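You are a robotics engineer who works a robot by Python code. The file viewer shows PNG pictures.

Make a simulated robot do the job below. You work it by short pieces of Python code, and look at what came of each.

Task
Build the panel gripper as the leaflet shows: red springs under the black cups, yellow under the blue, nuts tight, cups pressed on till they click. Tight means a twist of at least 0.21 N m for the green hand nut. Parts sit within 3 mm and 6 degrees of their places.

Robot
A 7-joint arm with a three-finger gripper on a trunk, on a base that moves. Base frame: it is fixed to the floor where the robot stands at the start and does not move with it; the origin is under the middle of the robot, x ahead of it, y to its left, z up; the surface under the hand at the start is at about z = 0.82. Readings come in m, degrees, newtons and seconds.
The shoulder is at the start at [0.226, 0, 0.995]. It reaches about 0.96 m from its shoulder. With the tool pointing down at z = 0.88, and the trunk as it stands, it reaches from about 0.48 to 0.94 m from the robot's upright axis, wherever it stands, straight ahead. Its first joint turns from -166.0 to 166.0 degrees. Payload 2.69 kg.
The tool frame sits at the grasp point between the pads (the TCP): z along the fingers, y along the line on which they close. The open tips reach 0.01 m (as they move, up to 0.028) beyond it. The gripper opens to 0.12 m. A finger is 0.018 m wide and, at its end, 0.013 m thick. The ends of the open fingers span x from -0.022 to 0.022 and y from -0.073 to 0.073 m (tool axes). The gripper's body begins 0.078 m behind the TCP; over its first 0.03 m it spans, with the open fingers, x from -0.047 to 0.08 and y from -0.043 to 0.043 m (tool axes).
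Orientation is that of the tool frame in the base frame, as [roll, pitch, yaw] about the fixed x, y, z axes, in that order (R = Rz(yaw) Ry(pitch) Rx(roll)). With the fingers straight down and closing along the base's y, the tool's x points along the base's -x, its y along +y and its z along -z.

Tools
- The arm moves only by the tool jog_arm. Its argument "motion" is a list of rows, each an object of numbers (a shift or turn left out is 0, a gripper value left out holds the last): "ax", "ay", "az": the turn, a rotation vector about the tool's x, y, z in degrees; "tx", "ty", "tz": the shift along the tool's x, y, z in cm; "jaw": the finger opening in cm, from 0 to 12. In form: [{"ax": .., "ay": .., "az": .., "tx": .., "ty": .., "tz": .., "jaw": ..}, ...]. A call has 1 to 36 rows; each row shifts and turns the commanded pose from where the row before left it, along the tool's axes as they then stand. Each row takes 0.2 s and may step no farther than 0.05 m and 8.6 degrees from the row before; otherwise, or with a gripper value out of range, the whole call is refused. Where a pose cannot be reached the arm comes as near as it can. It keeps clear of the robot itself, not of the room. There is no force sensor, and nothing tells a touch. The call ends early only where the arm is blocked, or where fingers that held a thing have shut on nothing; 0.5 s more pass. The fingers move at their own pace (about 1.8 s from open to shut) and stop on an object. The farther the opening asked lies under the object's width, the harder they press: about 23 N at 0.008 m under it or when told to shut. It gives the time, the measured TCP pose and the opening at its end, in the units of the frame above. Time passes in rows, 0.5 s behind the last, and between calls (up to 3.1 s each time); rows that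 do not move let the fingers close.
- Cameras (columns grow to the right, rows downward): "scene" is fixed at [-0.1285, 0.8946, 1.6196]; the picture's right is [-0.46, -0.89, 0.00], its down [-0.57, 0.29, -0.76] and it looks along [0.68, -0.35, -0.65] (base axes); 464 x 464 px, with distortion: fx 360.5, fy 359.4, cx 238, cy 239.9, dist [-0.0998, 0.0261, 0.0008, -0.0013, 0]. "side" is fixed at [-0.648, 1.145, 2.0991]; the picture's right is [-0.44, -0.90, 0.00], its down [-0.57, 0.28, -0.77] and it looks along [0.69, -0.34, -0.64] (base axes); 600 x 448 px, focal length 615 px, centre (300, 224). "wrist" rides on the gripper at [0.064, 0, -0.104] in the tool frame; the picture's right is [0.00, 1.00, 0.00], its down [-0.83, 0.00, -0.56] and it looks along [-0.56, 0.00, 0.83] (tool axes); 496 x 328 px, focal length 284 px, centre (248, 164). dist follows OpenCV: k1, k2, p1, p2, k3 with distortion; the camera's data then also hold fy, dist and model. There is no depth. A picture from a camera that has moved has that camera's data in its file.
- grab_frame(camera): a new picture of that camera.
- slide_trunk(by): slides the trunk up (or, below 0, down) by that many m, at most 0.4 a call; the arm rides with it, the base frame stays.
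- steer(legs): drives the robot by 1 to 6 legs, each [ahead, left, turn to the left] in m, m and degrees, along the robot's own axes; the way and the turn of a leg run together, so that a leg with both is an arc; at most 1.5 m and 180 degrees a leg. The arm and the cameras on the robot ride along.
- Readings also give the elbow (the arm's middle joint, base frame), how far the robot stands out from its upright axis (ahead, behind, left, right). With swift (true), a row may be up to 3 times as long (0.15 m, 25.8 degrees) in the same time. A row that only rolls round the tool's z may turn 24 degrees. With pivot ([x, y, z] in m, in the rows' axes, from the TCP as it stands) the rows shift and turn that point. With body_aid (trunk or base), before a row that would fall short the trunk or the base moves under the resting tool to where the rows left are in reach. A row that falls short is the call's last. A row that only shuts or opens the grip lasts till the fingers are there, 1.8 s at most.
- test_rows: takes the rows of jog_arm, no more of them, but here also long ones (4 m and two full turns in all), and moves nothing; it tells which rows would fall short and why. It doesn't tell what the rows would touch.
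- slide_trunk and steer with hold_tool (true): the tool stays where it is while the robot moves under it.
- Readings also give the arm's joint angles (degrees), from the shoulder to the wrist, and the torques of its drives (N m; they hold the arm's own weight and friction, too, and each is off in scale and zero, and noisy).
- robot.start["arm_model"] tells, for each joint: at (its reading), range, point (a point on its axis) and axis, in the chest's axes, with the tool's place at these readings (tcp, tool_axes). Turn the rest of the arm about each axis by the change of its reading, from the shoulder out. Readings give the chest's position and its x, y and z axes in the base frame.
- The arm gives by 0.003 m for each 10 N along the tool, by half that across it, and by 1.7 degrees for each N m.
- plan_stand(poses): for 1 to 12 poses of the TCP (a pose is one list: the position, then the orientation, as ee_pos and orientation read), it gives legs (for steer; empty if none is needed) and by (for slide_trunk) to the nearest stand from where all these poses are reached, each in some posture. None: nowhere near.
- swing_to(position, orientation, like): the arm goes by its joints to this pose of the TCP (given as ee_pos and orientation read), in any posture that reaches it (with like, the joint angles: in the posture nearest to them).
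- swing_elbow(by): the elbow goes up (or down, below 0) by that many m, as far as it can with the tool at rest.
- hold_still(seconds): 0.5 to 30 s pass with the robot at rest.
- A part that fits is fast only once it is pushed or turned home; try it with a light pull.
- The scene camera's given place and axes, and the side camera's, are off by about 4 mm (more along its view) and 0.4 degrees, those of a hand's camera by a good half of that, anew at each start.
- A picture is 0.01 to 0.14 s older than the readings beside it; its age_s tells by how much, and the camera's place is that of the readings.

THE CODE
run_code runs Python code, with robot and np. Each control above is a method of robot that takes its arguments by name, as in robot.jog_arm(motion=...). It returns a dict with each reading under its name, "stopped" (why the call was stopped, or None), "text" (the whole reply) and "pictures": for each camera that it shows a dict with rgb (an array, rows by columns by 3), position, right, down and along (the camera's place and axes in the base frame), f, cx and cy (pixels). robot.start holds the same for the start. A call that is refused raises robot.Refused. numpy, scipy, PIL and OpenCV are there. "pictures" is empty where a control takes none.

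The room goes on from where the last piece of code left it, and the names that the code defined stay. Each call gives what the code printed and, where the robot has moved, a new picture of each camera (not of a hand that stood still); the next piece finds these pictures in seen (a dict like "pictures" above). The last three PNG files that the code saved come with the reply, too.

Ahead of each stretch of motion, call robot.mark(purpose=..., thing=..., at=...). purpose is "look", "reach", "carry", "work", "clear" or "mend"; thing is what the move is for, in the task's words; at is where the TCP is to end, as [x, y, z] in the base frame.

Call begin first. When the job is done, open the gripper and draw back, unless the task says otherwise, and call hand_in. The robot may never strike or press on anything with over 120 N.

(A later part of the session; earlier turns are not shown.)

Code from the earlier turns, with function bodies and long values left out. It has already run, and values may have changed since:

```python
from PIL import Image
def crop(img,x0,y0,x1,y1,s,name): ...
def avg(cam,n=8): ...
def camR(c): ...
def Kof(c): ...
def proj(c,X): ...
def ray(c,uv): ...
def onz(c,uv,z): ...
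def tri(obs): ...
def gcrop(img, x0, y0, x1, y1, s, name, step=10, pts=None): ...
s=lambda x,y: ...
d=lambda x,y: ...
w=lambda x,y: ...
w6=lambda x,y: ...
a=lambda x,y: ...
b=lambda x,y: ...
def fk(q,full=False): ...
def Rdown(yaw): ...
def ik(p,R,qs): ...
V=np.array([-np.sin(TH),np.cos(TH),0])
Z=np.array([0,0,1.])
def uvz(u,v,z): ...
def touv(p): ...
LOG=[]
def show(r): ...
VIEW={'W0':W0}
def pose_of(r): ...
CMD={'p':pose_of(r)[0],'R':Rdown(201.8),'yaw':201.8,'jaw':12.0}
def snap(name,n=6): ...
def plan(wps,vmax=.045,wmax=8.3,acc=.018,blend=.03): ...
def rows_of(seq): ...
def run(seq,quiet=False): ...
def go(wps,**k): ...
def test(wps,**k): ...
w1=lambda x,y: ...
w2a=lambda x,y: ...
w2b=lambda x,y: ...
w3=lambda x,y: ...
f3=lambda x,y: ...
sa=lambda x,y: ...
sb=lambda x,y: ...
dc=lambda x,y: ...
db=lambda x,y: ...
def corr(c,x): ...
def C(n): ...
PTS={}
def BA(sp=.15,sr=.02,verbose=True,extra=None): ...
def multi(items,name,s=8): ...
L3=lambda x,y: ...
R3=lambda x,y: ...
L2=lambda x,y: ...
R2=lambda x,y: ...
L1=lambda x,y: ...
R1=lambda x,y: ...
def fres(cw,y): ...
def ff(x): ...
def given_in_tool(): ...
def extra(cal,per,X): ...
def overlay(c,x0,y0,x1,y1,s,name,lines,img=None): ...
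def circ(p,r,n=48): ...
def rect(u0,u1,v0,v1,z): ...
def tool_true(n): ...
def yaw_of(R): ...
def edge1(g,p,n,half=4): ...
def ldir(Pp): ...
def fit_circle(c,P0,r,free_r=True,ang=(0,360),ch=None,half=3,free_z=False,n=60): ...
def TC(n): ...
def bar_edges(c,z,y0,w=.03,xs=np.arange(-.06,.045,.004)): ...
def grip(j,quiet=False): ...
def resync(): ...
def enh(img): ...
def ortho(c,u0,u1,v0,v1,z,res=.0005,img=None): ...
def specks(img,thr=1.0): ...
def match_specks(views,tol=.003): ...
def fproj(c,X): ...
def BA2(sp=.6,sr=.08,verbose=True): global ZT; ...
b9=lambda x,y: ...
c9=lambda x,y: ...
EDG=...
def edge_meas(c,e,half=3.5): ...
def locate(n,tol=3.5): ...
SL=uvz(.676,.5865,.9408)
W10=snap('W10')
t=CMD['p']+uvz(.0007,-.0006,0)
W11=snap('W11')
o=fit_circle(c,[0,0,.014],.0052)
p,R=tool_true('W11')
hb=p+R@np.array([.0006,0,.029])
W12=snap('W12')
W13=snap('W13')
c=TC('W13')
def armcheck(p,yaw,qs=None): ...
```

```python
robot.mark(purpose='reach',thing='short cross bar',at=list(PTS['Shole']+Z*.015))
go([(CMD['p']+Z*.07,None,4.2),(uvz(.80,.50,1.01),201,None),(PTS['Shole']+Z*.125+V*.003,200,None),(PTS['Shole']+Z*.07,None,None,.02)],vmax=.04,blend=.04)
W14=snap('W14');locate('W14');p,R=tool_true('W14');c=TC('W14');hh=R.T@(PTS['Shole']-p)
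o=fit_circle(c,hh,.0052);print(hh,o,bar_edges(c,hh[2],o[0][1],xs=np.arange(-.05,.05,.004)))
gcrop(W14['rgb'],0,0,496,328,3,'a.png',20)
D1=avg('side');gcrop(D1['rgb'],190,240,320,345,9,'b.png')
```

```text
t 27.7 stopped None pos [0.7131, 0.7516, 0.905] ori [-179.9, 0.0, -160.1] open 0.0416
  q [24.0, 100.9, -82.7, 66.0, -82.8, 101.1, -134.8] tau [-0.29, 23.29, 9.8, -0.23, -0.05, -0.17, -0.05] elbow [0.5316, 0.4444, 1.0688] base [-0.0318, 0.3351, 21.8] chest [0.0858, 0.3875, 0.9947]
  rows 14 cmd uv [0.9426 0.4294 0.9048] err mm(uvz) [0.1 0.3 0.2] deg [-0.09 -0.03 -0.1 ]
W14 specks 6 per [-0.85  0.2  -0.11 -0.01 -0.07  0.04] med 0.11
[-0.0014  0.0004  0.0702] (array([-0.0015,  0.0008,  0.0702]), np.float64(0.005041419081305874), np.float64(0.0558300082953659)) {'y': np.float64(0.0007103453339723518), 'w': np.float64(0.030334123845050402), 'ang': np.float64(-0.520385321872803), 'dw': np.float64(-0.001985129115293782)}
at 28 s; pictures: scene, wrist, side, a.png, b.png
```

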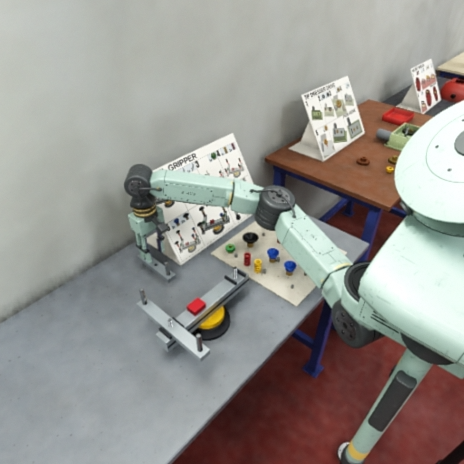

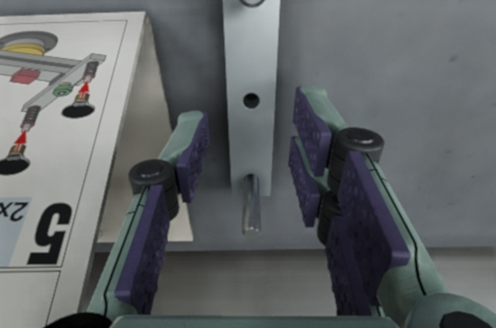

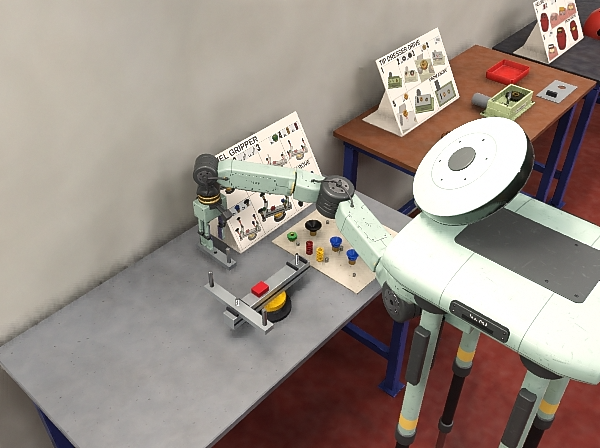

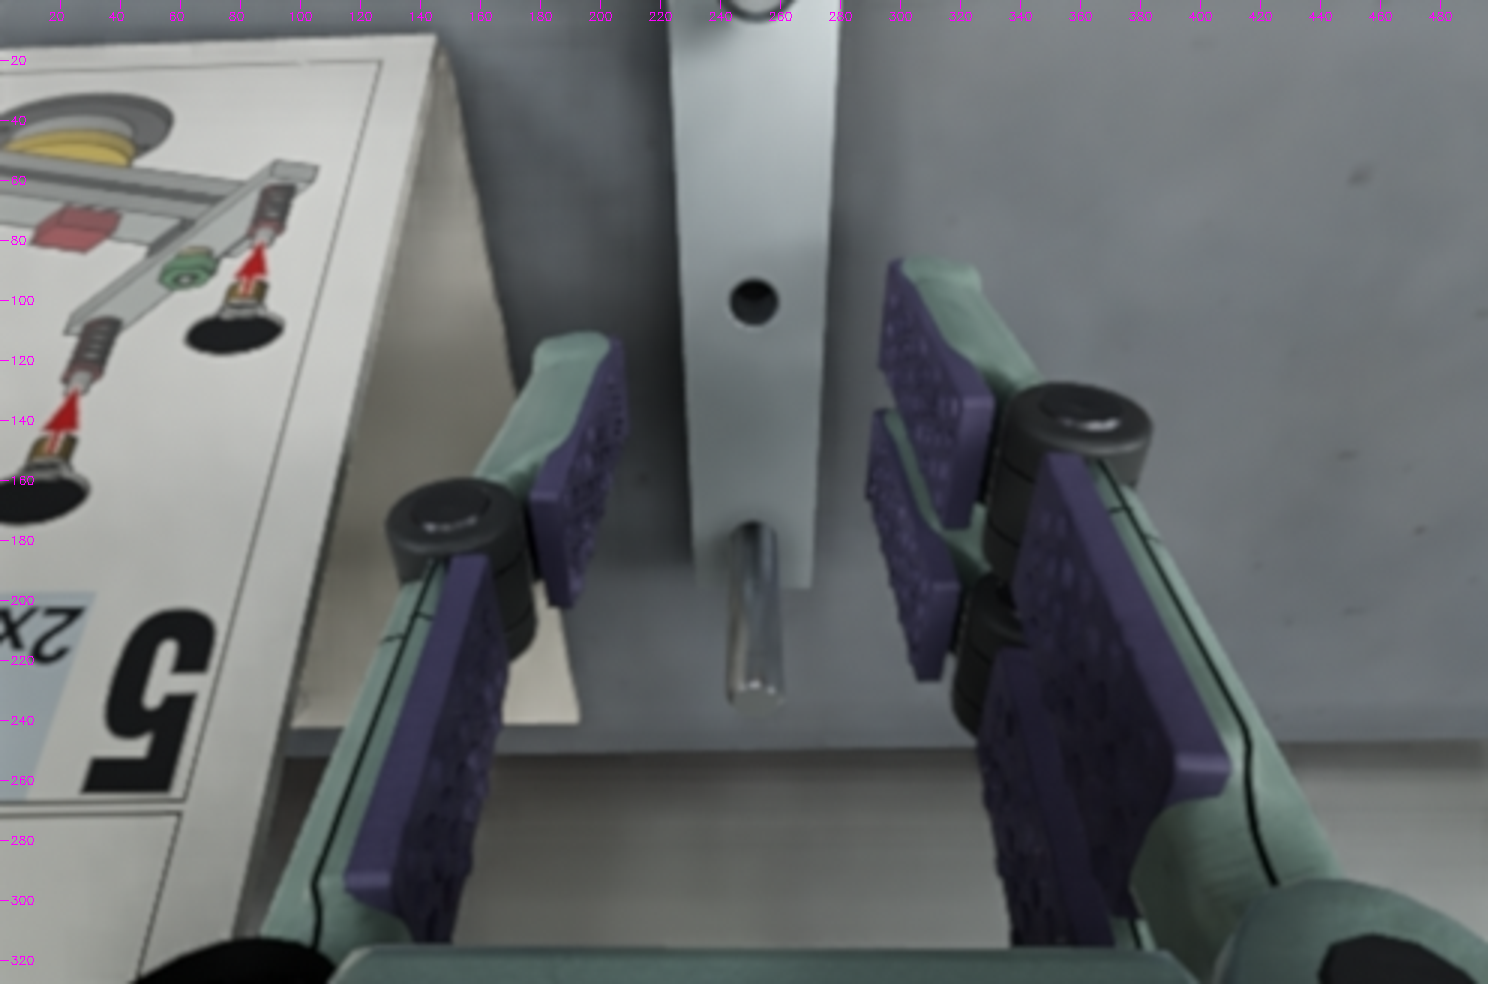

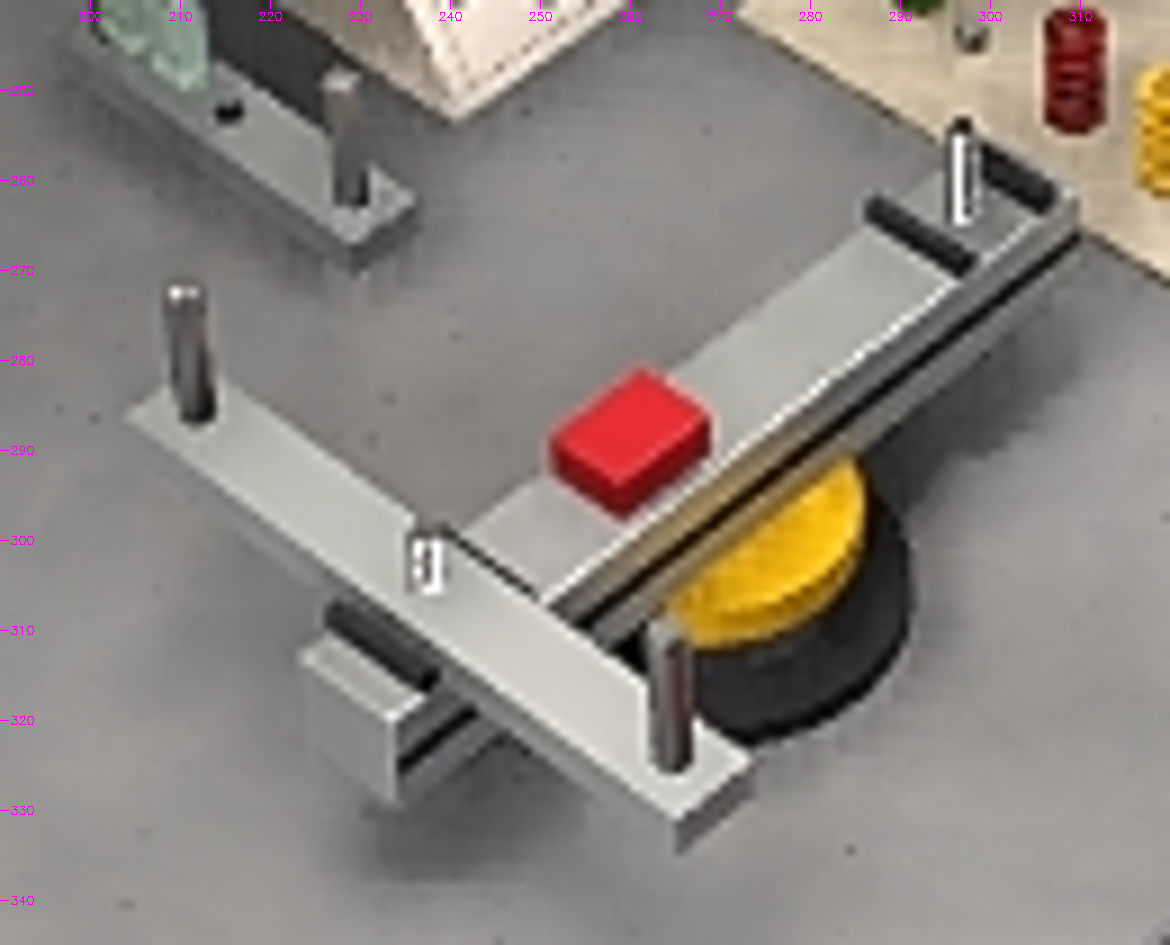

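```python
t=CMD['p']+R@np.array([-.0017,.0007,.0702-.0146])
go([(t+Z*.03,200.5,None,.02),(t,None,None,.01)],acc=.008)
run([(t,200.5,0.),(t,200.5,0.)])
W15=snap('W15');c=TC('W15');o=fit_circle(c,[0,0,.0145],.0052);XS=np.r_[np.arange(-.07,-.03,.004),np.arange(.03,.06,.003)];be=bar_edges(c,.0145,o[0][1],xs=XS);print(o,be)
assert abs(be['w']-.0302)<.0004 and LOG[-1]['opening']>.028
robot.mark(purpose='carry',thing='short cross bar',at=list(uvz(.676,.356,.941)))
go([(t+Z*.11,None,None),(uvz(.84,.43,.985),201.5,None),(uvz(.694,.383,.978),202.1,None)],vmax=.025,wmax=6,acc=.007,blend=.04)
W16=snap('W16');locate('W16');c=TC('W16');o=fit_circle(c,[0,0,.0145],.0052);print(o,bar_edges(c,.0145,o[0][1],xs=XS))
gcrop(W16['rgb'],0,0,496,328,3,'a.png',20)
```

```text
t 29.4 stopped None pos [0.7144, 0.7528, 0.8505] ori [180.0, -0.1, -159.6] open 0.0416
  q [25.0, 96.8, -85.3, 68.8, -85.3, 96.9, -134.3] tau [-0.18, 22.81, 9.88, -0.61, -0.09, -0.13, -0.14] elbow [0.5378, 0.438, 1.0377] base [-0.0318, 0.3351, 21.8] chest [0.0858, 0.3875, 0.9947]
  rows 6 cmd uv [0.9444 0.43   0.8492] err mm(uvz) [0.  0.4 1.3] deg [-0.03  0.09 -0.1 ]
t 30.3 stopped None pos [0.7144, 0.7528, 0.8504] ori [180.0, -0.1, -159.6] open 0.03
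  q [25.0, 96.8, -85.3, 68.7, -85.3, 96.8, -134.3] tau [-0.01, 23.37, 10.17, -0.63, -0.07, 0.05, -0.05] elbow [0.5378, 0.438, 1.0377] base [-0.0318, 0.3351, 21.8] chest [0.0858, 0.3876, 0.9947]
  rows 2 cmd uv [0.9444 0.43   0.8492] err mm(uvz) [0.  0.4 1.2] deg [-0.03  0.09 -0.1 ]
(array([ 0.0009, -0.    ,  0.0145]), np.float64(0.005122379291961177), np.float64(0.05618515188048415)) {'y': np.float64(-0.00011125769971756776), 'w': np.float64(0.030109332791006603), 'ang': np.float64(0.09606940452585704), 'dw': np.float64(-0.0013571582829651051)}
t 34.4 stopped None pos [0.4971, 0.6157, 0.9795] ori [-180.0, 0.1, -158.1] open 0.03
  q [54.7, 107.7, -64.5, 117.8, -62.0, 102.8, -109.8] tau [0.22, 14.06, 9.98, -4.1, -0.05, -0.18, -0.07] elbow [0.4801, 0.2688, 1.1163] base [-0.0318, 0.3351, 21.8] chest [0.0859, 0.3876, 0.9947]
  rows 18 cmd uv [0.694 0.383 0.978] err mm(uvz) [-2.5  1.7  1.5] deg [ 0.04 -0.09 -0.2 ]
W16 specks 7 per [-1.18  0.84 -0.22 -0.07 -0.04  0.08] med 0.11
(array([ 0.0009, -0.    ,  0.0145]), np.float64(0.005345047635685534), np.float64(0.08974854488688883)) {'y': np.float64(-4.824888170709869e-05), 'w': np.float64(0.029898375158576553), 'ang': np.float64(0.01090373432418004), 'dw': np.float64(0.0020044925182678727)}
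at 34 s; pictures: scene, wrist, side, a.png
```

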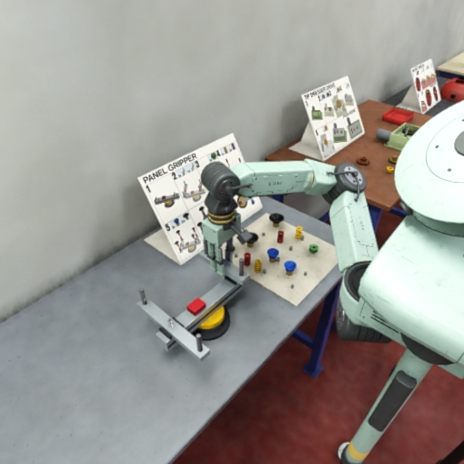

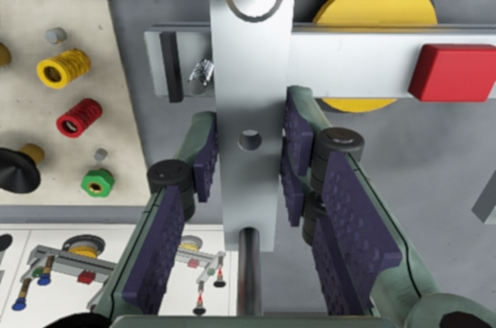

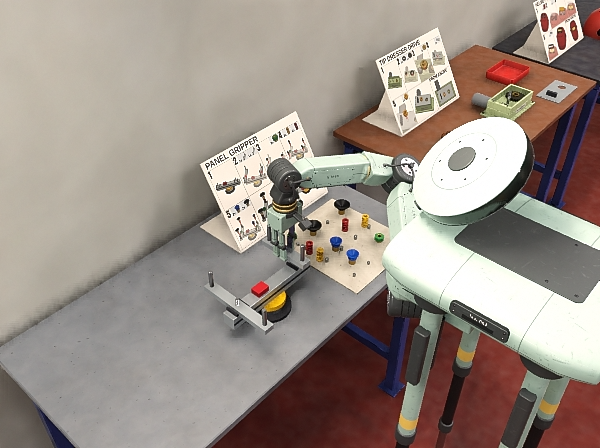

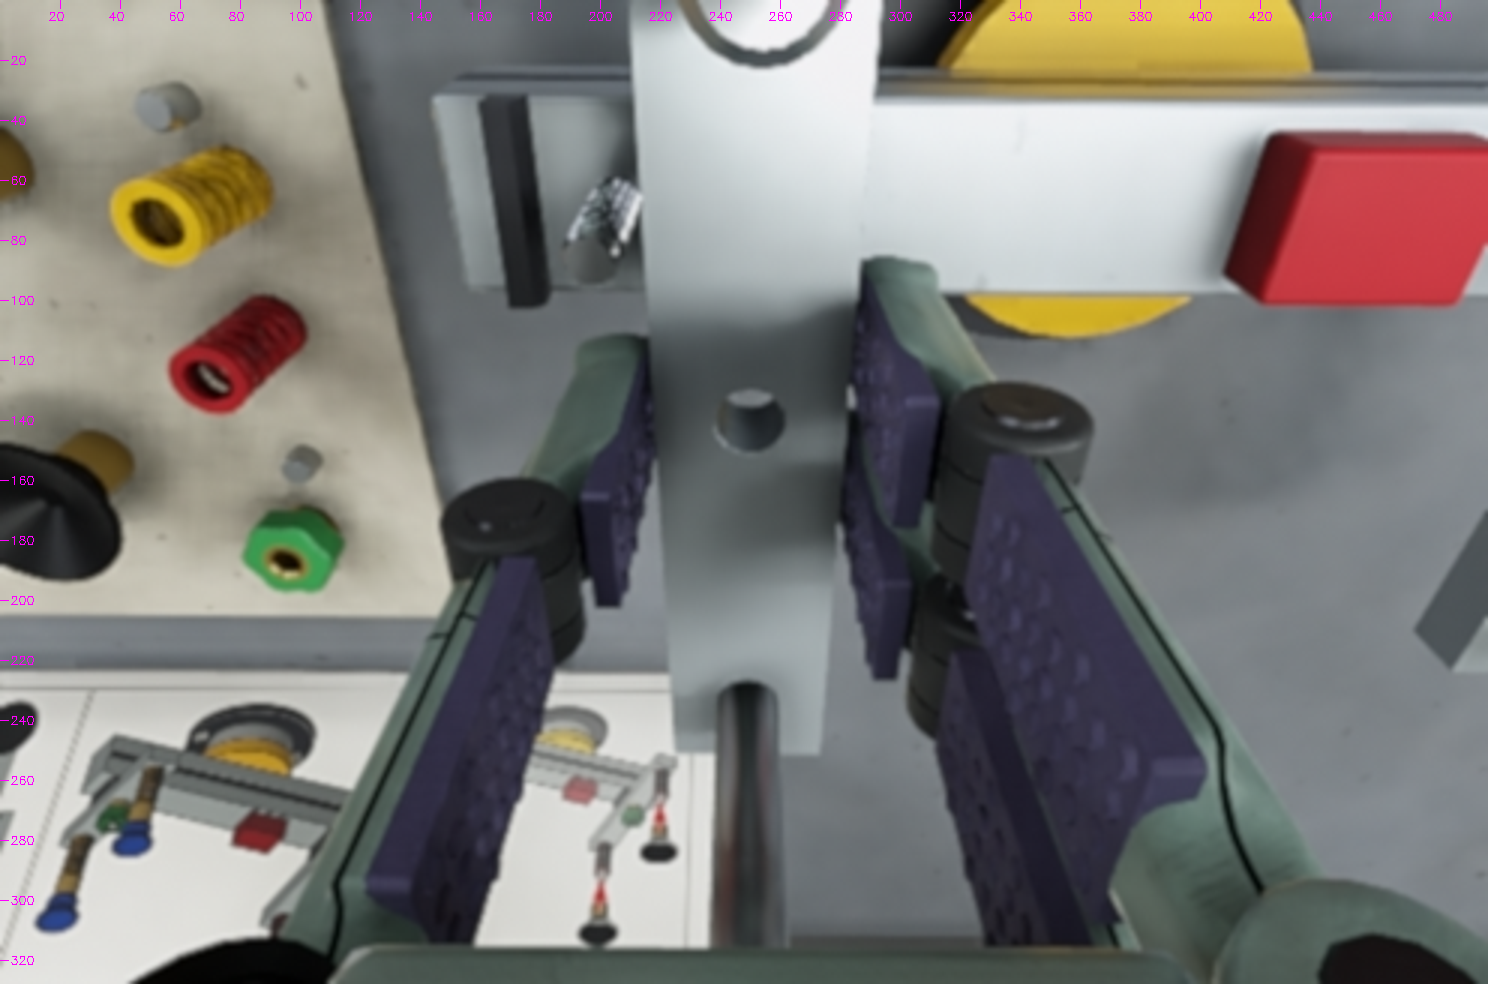

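```python
c=C('W16');dv=-.2295
ED2={k:[e[0],e[1]+(dv if e[0]==1 else 0),e[2],tuple(np.array(e[3])+(dv if e[0]==0 else 0)),e[4]] for k,e in EDG.items() if k.startswith('rib')}
ED2['redfar']=[0,.6897,.9199,(.490,.512),(1,-1,0)];ED2['redlb']=[1,.484,.9032,(.666,.686),(0,1,0)]
for k,e in ED2.items():
    m=edge_meas(c,e);print(k,m,round((m[0]-e[1])*1000,2));e[1]=m[0]
o=fit_circle(c,uvz(.676,.357,.9408),.0042,False,ang=(-90,130),half=2);print(touv(o[0]),o[2]);ss=o[0]
overlay(c,140,20,225,110,12,'a.png',[circ(ss,.00425),(circ(ss-Z*.001,.005),(255,255,0)),circ([*ss[:2],.9032],.005)])
gcrop(W16['rgb'],0,20,150,210,6,'b.png')
```

```text
ribl [ 0.3339  0.0001 40.5968] 0.11
ribr [ 0.3412  0.     36.0697] -0.06
ribfar [ 0.6949  0.     31.9145] -1.11
ribnear [ 0.6552  0.     17.8405] -0.88
redfar [ 0.6902  0.     38.9309] 0.52
redlb [ 0.4841  0.     37.2774] 0.06
[0.676  0.3567 0.9408] 0.2522206154366756
at 34 s; pictures: a.png, b.png
```

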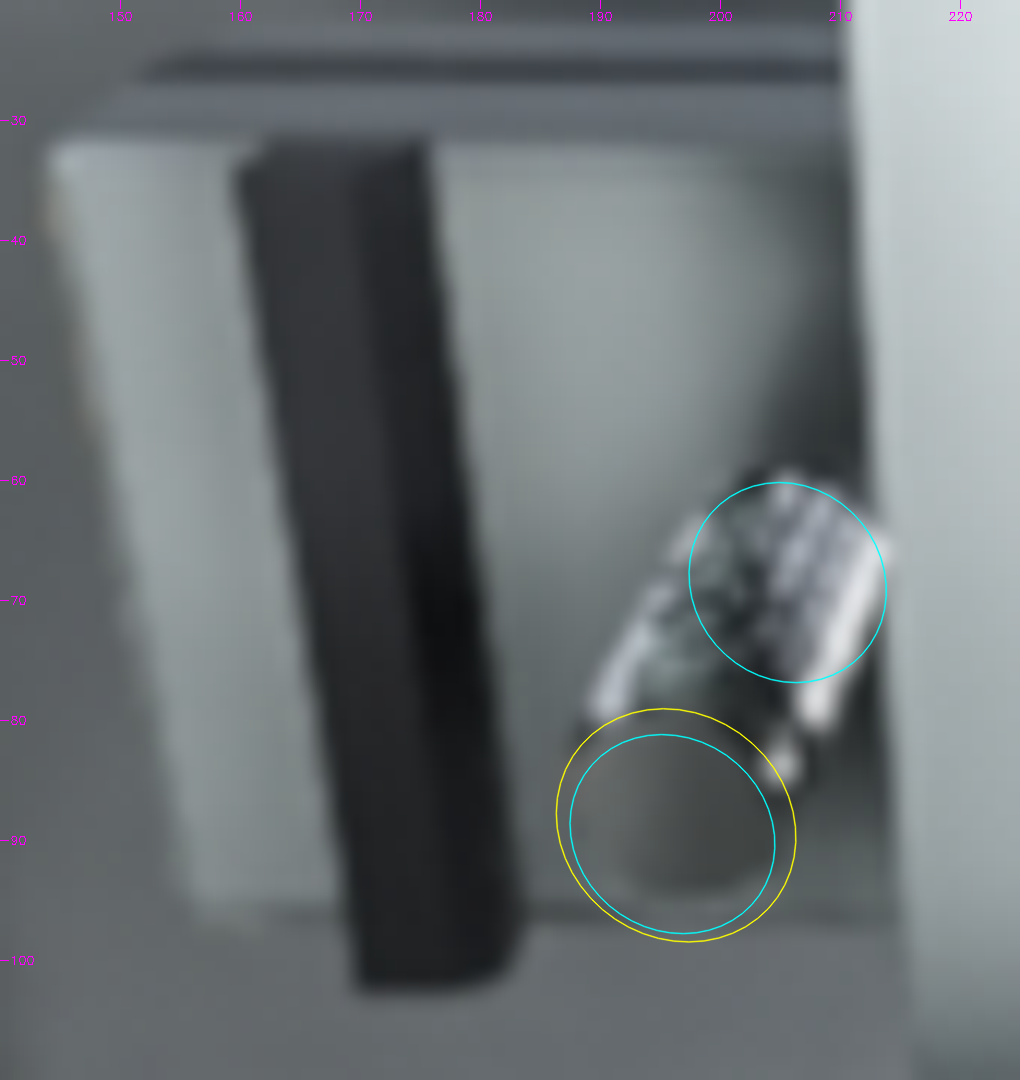

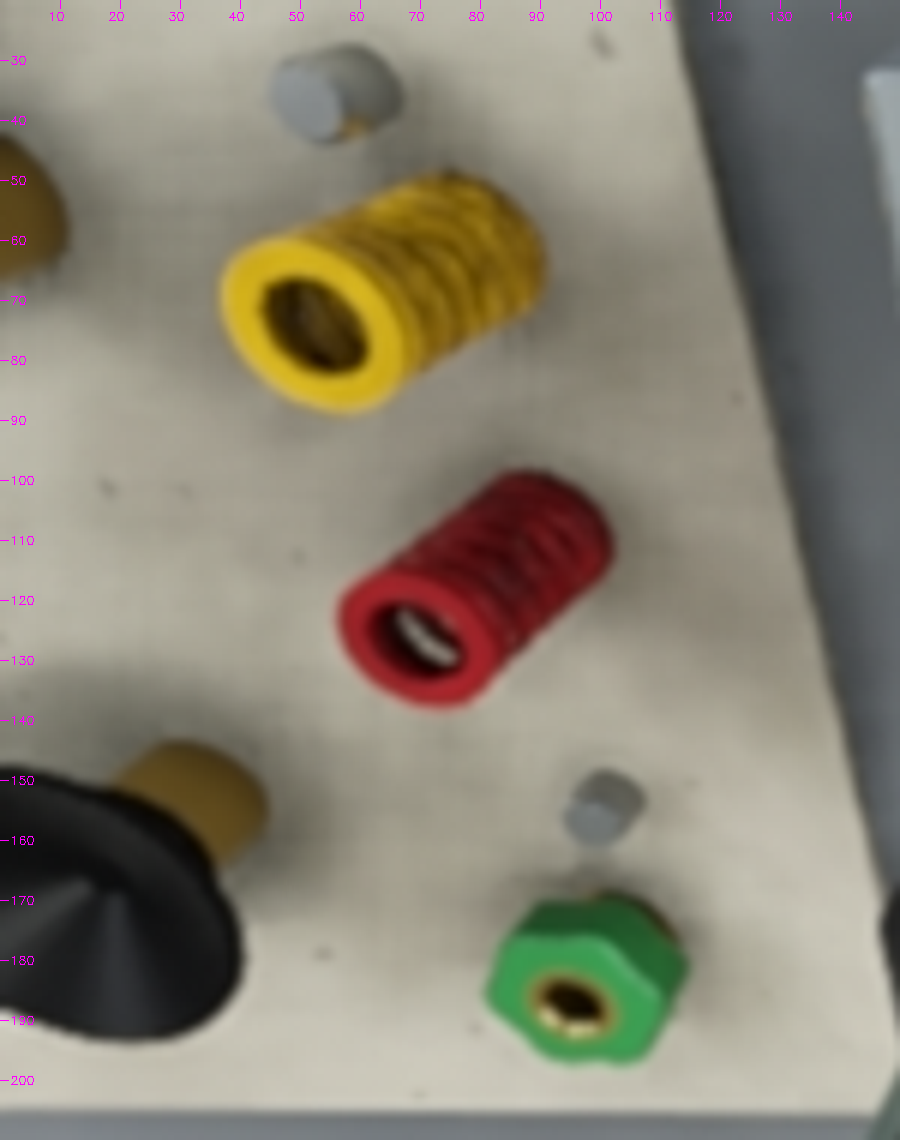

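```python
SS=uvz(.6749,.3571,.9408);HB=np.array([.0009,0,.0295])
p,R=tool_true('W16');dl=SS+Z*.003-(p+R@HB);print(touv(dl),yaw_of(R))
go([(CMD['p']+dl,201.85,None,.012)],acc=.007)
W17=snap('W17');locate('W17');c=C('W17')
for k,e in ED2.items():
    m=edge_meas(c,e);print(k,((m[0]-e[1])*1000).round(2),m[1:])
p,R=tool_true('W17');print('stud-hole',touv(SS-(p+R@HB))*1000,yaw_of(R))
gcrop(W17['rgb'],130,30,340,180,6,'a.png')
for n in('W16','W17'):
    c=C(n);print(n,edge_meas(c,[1,.3225,.9032,(.658,.672),(.33,.33,.33)]),edge_meas(c,[0,.6552,.9032,(.324,.331),(.33,.33,.33)],2),touv(fit_circle(c,PTS['red1'],.01,ch=(1,-1,0),ang=(-120,30))[0]))
```

```text
[-0.0172 -0.0268 -0.005 ] 201.8645886677497
t 35.6 stopped None pos [0.4933, 0.5836, 0.9752] ori [-180.0, 0.1, -158.1] open 0.03
  q [60.3, 106.2, -62.6, 121.6, -61.3, 103.3, -111.4] tau [-0.41, 14.23, 9.4, -4.49, -0.01, 0.02, -0.12] elbow [0.4671, 0.2361, 1.1128] base [-0.0318, 0.3351, 21.8] chest [0.0859, 0.3876, 0.9948]
  rows 4 cmd uv [0.6768 0.3562 0.973 ] err mm(uvz) [-0.8  0.1  2.2] deg [ 0.04 -0.09  0.05]
W17 specks 7 per [-0.69 -0.45 -0.07 -0.02 -0.02 -0.02] med 0.15
ribl 0.85 [ 0.0004 49.8992]
ribr 0.45 [0.0012 0.8859]
ribfar -1.65 [0.0003 0.9945]
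ribnear 0.69 [0.0008 0.9971]
redfar 0.43 [ 0.     39.7461]
redlb 0.31 [ 0.0001 33.4229]
stud-hole [-0.2456  1.139  -4.1319] 201.90995196584217
W16 [ 0.3231  0.0004 20.0185] [ 0.6555  0.     23.5657] [0.7352 0.2326 0.8649]
W17 [0.3234 0.0001 8.9784] [0.6553 0.0003 8.4783] [0.7357 0.2315 0.8649]
at 36 s; pictures: scene, wrist, side, a.png
```

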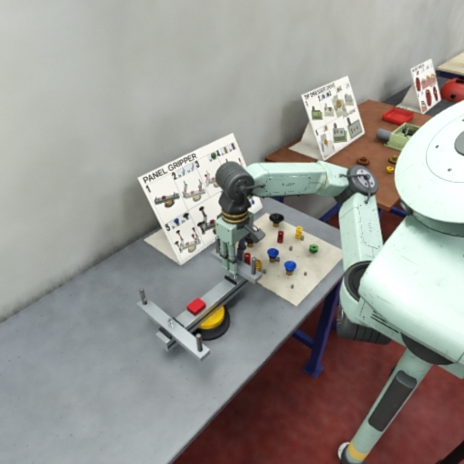

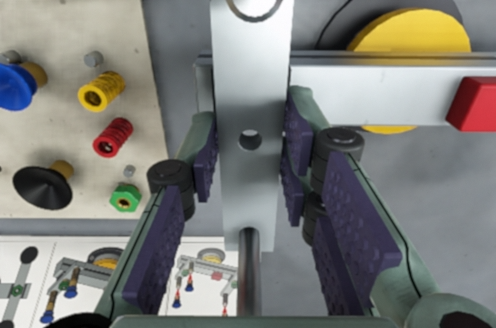

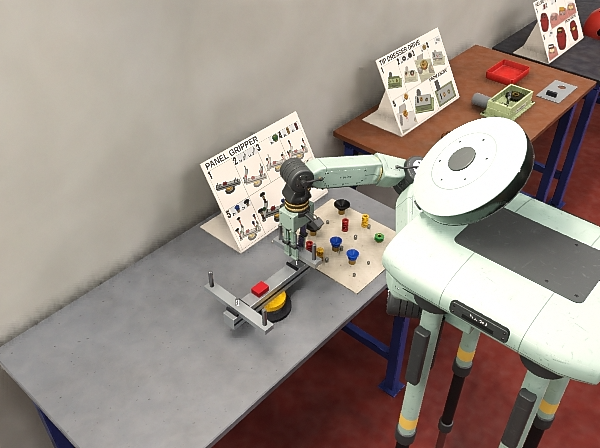

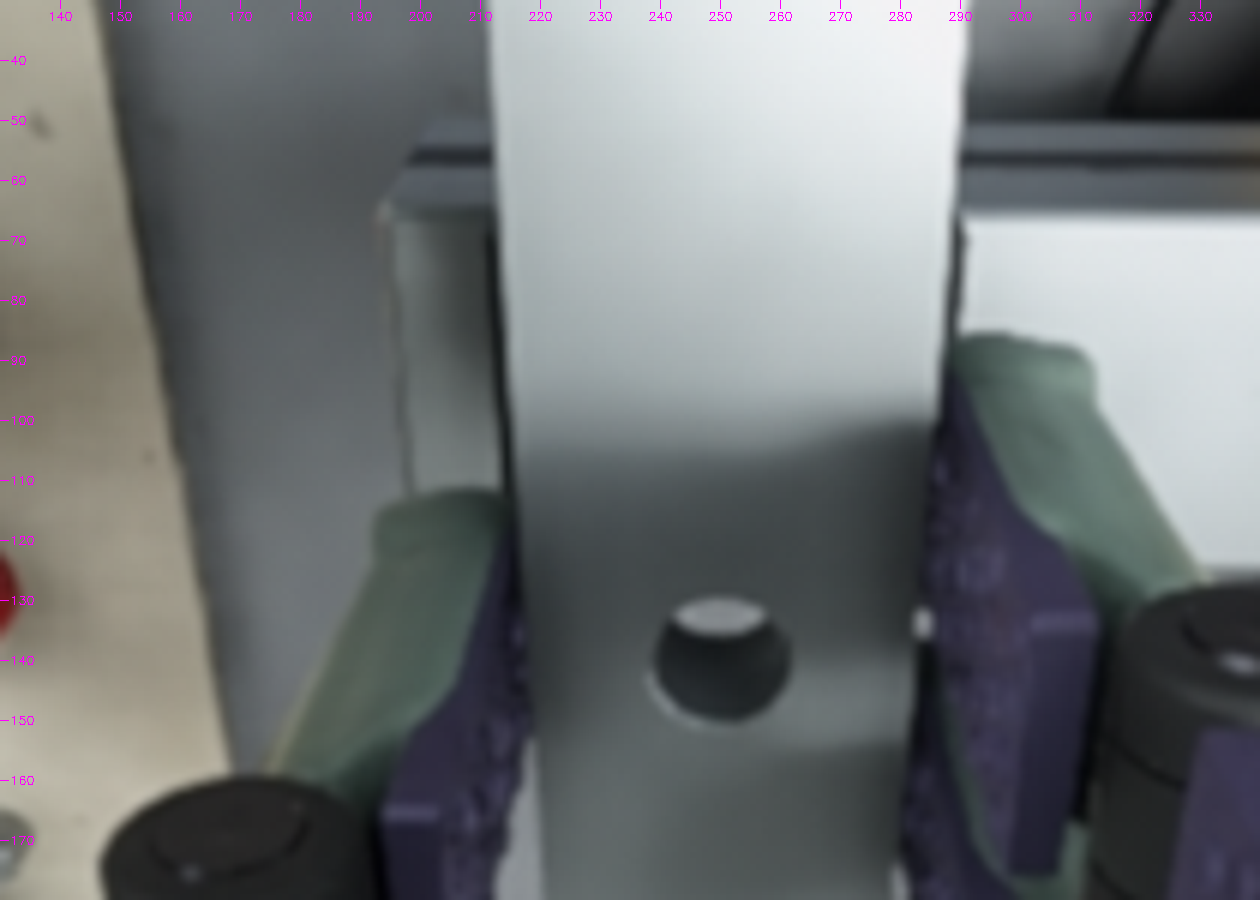

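```python
for n in('W10','W11','W17'):
    g=(VIEW[n]['rgb'].astype(float).mean(2)/255)**2.2
    print(n);print((g[72:76,205:219].mean(0)*100).round(1));print((g[72:76,283:298].mean(0)*100).round(1))
```

```text
W10
[19.1 19.  19.8 16.9  6.8  1.1  0.5  3.4 18.9 41.7 48.  46.2 46.  46.2]
[65.2 65.5 66.3 68.7 58.2 33.3 38.4 53.  55.7 55.2 55.3 55.8 56.2 57.  57.6]
W11
[15.5 14.3  9.5  3.4  0.9  0.7  0.8  3.8 19.5 41.9 47.8 46.4 46.1 46.3]
[65.1 65.2 66.4 69.4 59.4 24.8  4.3  2.7 11.7 34.8 55.6 59.7 58.5 58.4 58.8]
W17
[ 5.6  4.9  4.4  4.2  4.   3.2  1.   1.3 13.2 35.2 43.  41.9 41.5 41.7]
[65.8 66.  67.2 66.8 50.7 19.1  5.5 20.4 53.7 69.2 69.4 68.8 69.1 69.8 70.4]
at 36 s; pictures: none, as the robot has not moved
```

```python
t=CMD['p']+uvz(-.0002,.0007,0)
run([(t-Z*z,CMD['yaw'],0.) for z in(.001,.0025,.004,.006,.008,.010)])
W18=snap('W18');locate('W18');c=TC('W18');o=fit_circle(c,[0,0,.0145],.0052);be=bar_edges(c,.0145,o[0][1],xs=XS);print(o,be)
p,R=tool_true('W18');e=touv(SS-(p+R@HB))*1000;print('stud-hole',e,yaw_of(R),touv(p))
multi([(W17['rgb'],180,50,320,320),(W18['rgb'],180,50,320,320)],'a.png',4)
```

```text
t 37.3 stopped None pos [0.4927, 0.5829, 0.9632] ori [-180.0, 0.1, -158.1] open 0.03
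  q [60.4, 105.4, -63.7, 122.8, -62.4, 102.4, -111.0] tau [-0.26, 13.72, 10.1, -4.02, -0.14, -0.23, -0.05] elbow [0.4658, 0.2334, 1.102] base [-0.0318, 0.3351, 21.8] chest [0.0859, 0.3876, 0.9948]
  rows 6 cmd uv [0.6766 0.3569 0.963 ] err mm(uvz) [-1.4 -1.   0.2] deg [ 0.04 -0.09  0.05]
W18 specks 6 per [ 0.45  0.46 -0.59 -0.02  0.06  0.04] med 0.15
(array([0.0008, 0.    , 0.0145]), np.float64(0.005193569355272206), np.float64(0.04793214901101239)) {'y': np.float64(-6.436217745222662e-05), 'w': np.float64(0.02995265897069719), 'ang': np.float64(0.05418048644335989), 'dw': np.float64(0.001079405924432627)}
stud-hole [-0.2149 -0.1245  8.2306] 201.89692588382837 [0.6759 0.3572 0.9621]
at 37 s; pictures: scene, wrist, side, a.png
```

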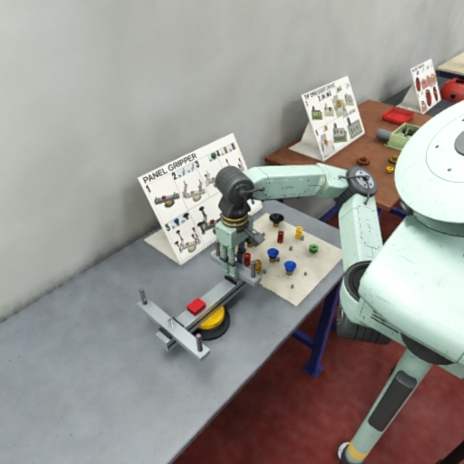

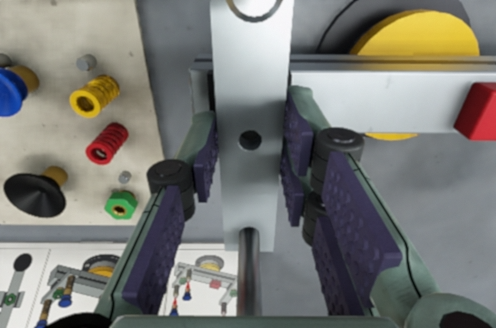

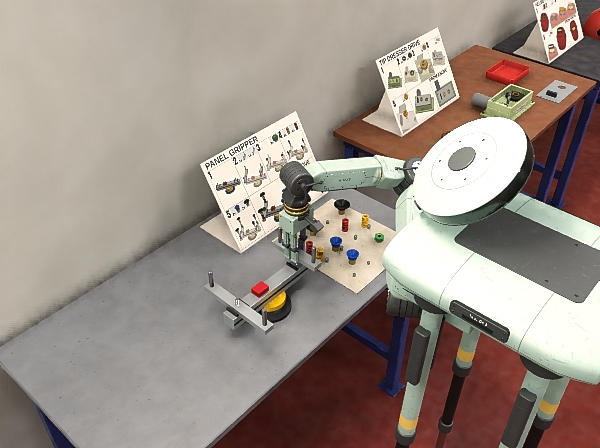

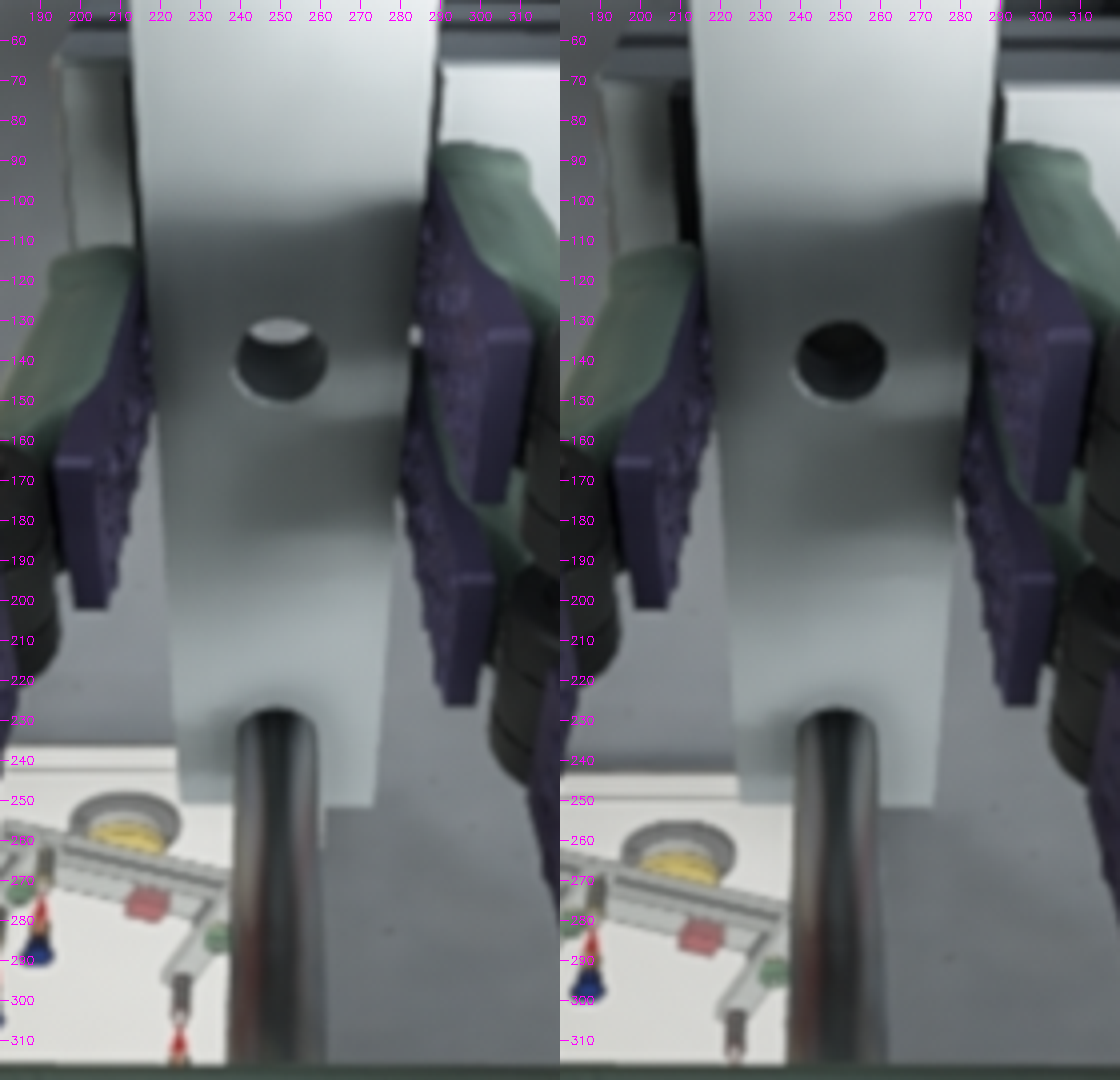

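```python
go([(CMD['p']-Z*.0205,None,None,.006)],acc=.005)
robot.mark(purpose='clear',thing='short cross bar',at=list(CMD['p']+Z*.07))
grip(4.2)
W19=snap('W19');locate('W19');p,R=tool_true('W19');c=TC('W19');zz=p[2]-.9182;print(zz,bar_edges(c,zz,0,xs=np.r_[np.arange(-.07,-.03,.004),np.arange(.03,.05,.003)]),touv(p))
Image.fromarray(np.hstack([ortho(C(n),.785,.845,.192,.252,.8474,.00015) for n in('W16','W17','W19')])).save('a.png')
gcrop(W19['rgb'],0,0,496,328,3,'b.png',20)
```

```text
t 38.4 stopped None pos [0.4929, 0.5845, 0.9431] ori [-180.0, 0.1, -158.1] open 0.03
  q [60.5, 104.0, -65.7, 124.6, -64.5, 101.1, -110.5] tau [-0.18, 13.55, 9.97, -3.65, -0.02, -0.11, -0.1] elbow [0.4697, 0.2326, 1.0948] base [-0.0318, 0.3351, 21.8] chest [0.0859, 0.3876, 0.9948]
  rows 4 cmd uv [0.6766 0.3569 0.9425] err mm(uvz) [-0.6  0.4  0.6] deg [ 0.04 -0.09  0.05]
t 39.4 stopped None pos [0.4928, 0.5845, 0.9432] ori [-180.0, 0.1, -158.1] open 0.0414
  q [60.5, 104.0, -65.8, 124.5, -64.5, 101.1, -110.6] tau [-0.45, 13.72, 9.12, -3.29, -0.02, -0.08, -0.1] elbow [0.4697, 0.2326, 1.0948] base [-0.0318, 0.3351, 21.8] chest [0.0858, 0.3875, 0.9948]
  rows 1 cmd uv [0.6766 0.3569 0.9425] err mm(uvz) [-0.7  0.4  0.7] deg [ 0.04 -0.09  0.05]
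W19 specks 6 per [ 0.01 -0.02  0.4   0.05 -0.03 -0.08] med 0.18
0.02626187304579264 {'y': np.float64(-0.0003981406062354429), 'w': np.float64(0.030359930324024065), 'ang': np.float64(8.076275875116118e-05), 'dw': np.float64(0.0032591861209037916)} [0.6752 0.3564 0.9445]
at 39 s; pictures: scene, wrist, side, a.png, b.png
```

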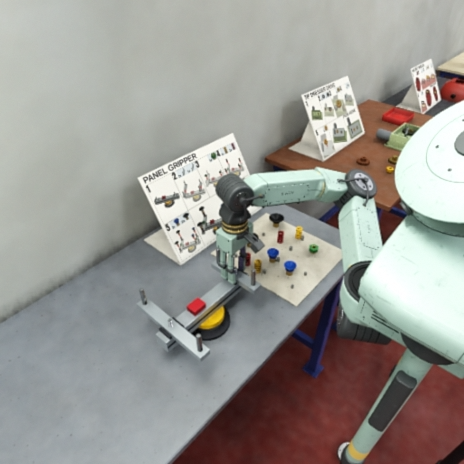

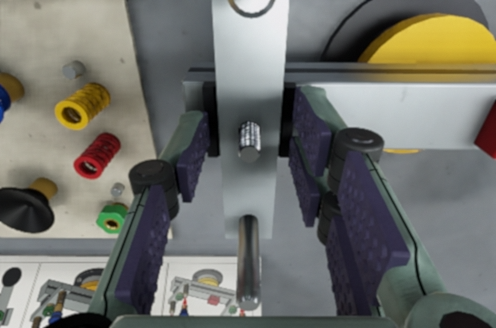

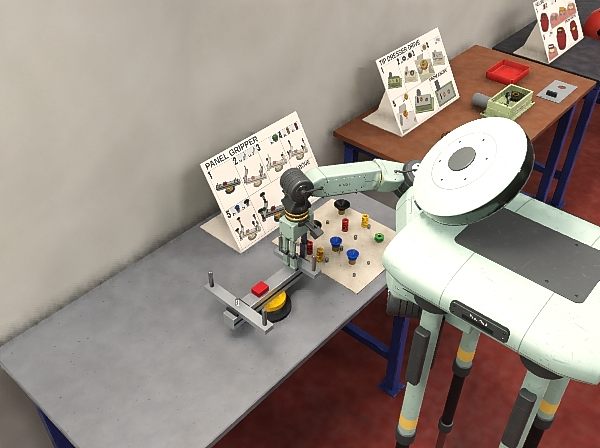

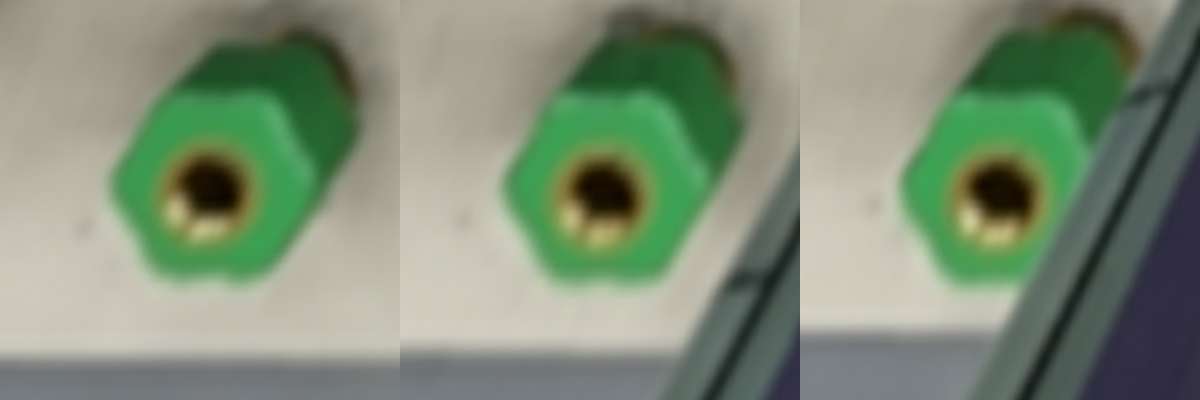

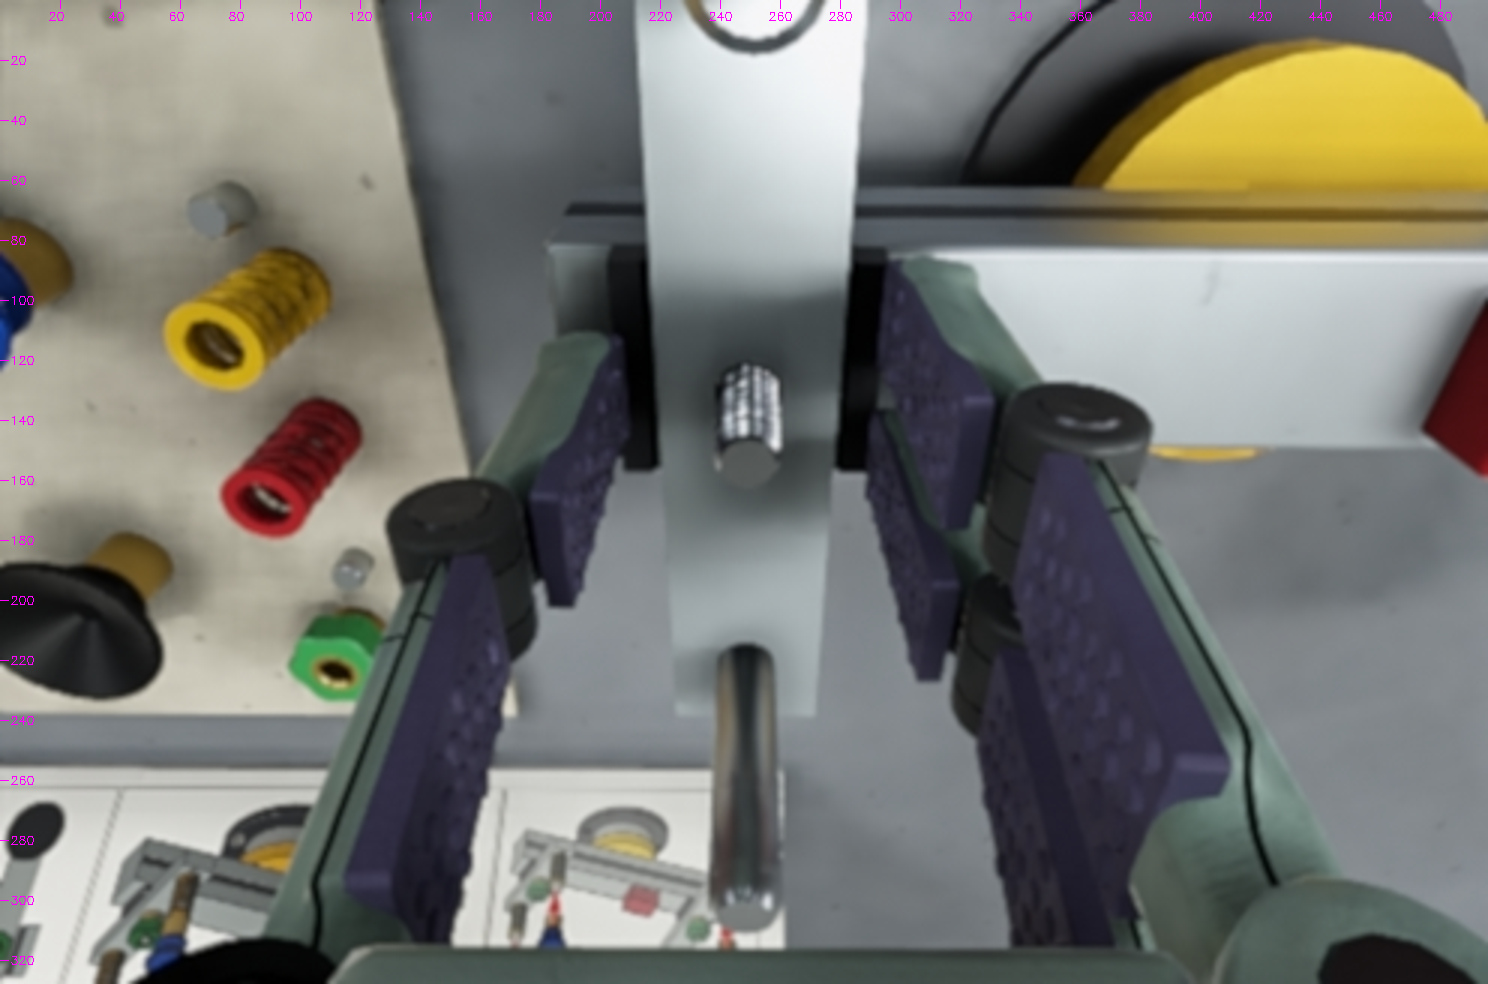

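```python
print('peg',touv(tri([(C('W19'),f3(347,576)),(C('W16'),(97.7,157.5)),(C('W2'),w2b(289,601)),(C('S'),s(247,438))])[0]))
NA=uvz(.8140,.2224,.8478)
robot.mark(purpose='reach',thing='green hand nut',at=list(NA+Z*.015))
go([(CMD['p']+Z*.068,None,4.2),(uvz(.79,.25,1.0),180,None),(NA+Z*.10,172,None),(NA+Z*.05,None,None,.025)],vmax=.04,blend=.035)
W20=snap('W20');locate('W20');p,R=tool_true('W20');c=TC('W20');hh=R.T@(NA-p);print(hh)
overlay(c,190,60,310,170,10,'a.png',[circ(hh,.0075),circ(hh,.0142)])
```

```text
peg [0.7853 0.2278 0.833 ]
t 42.1 stopped None pos [0.6698, 0.5108, 0.8984] ori [-179.8, 0.0, 172.3] open 0.0414
  q [63.2, 103.8, -81.1, 99.6, -74.8, 96.4, -112.1] tau [-0.47, 17.4, 10.67, -1.65, -0.11, -0.21, -0.04] elbow [0.4636, 0.2182, 1.0868] base [-0.0318, 0.3351, 21.8] chest [0.0857, 0.3875, 0.9949]
  rows 11 cmd uv [0.814  0.2224 0.8978] err mm(uvz) [-1.6  0.3  0.6] deg [-0.2   0.03  0.3 ]
W20 specks 0 per [0. 0. 0. 0. 0. 0.] med None
[-0.0024  0.0006  0.0515]
at 42 s; pictures: scene, wrist, side, a.png
```

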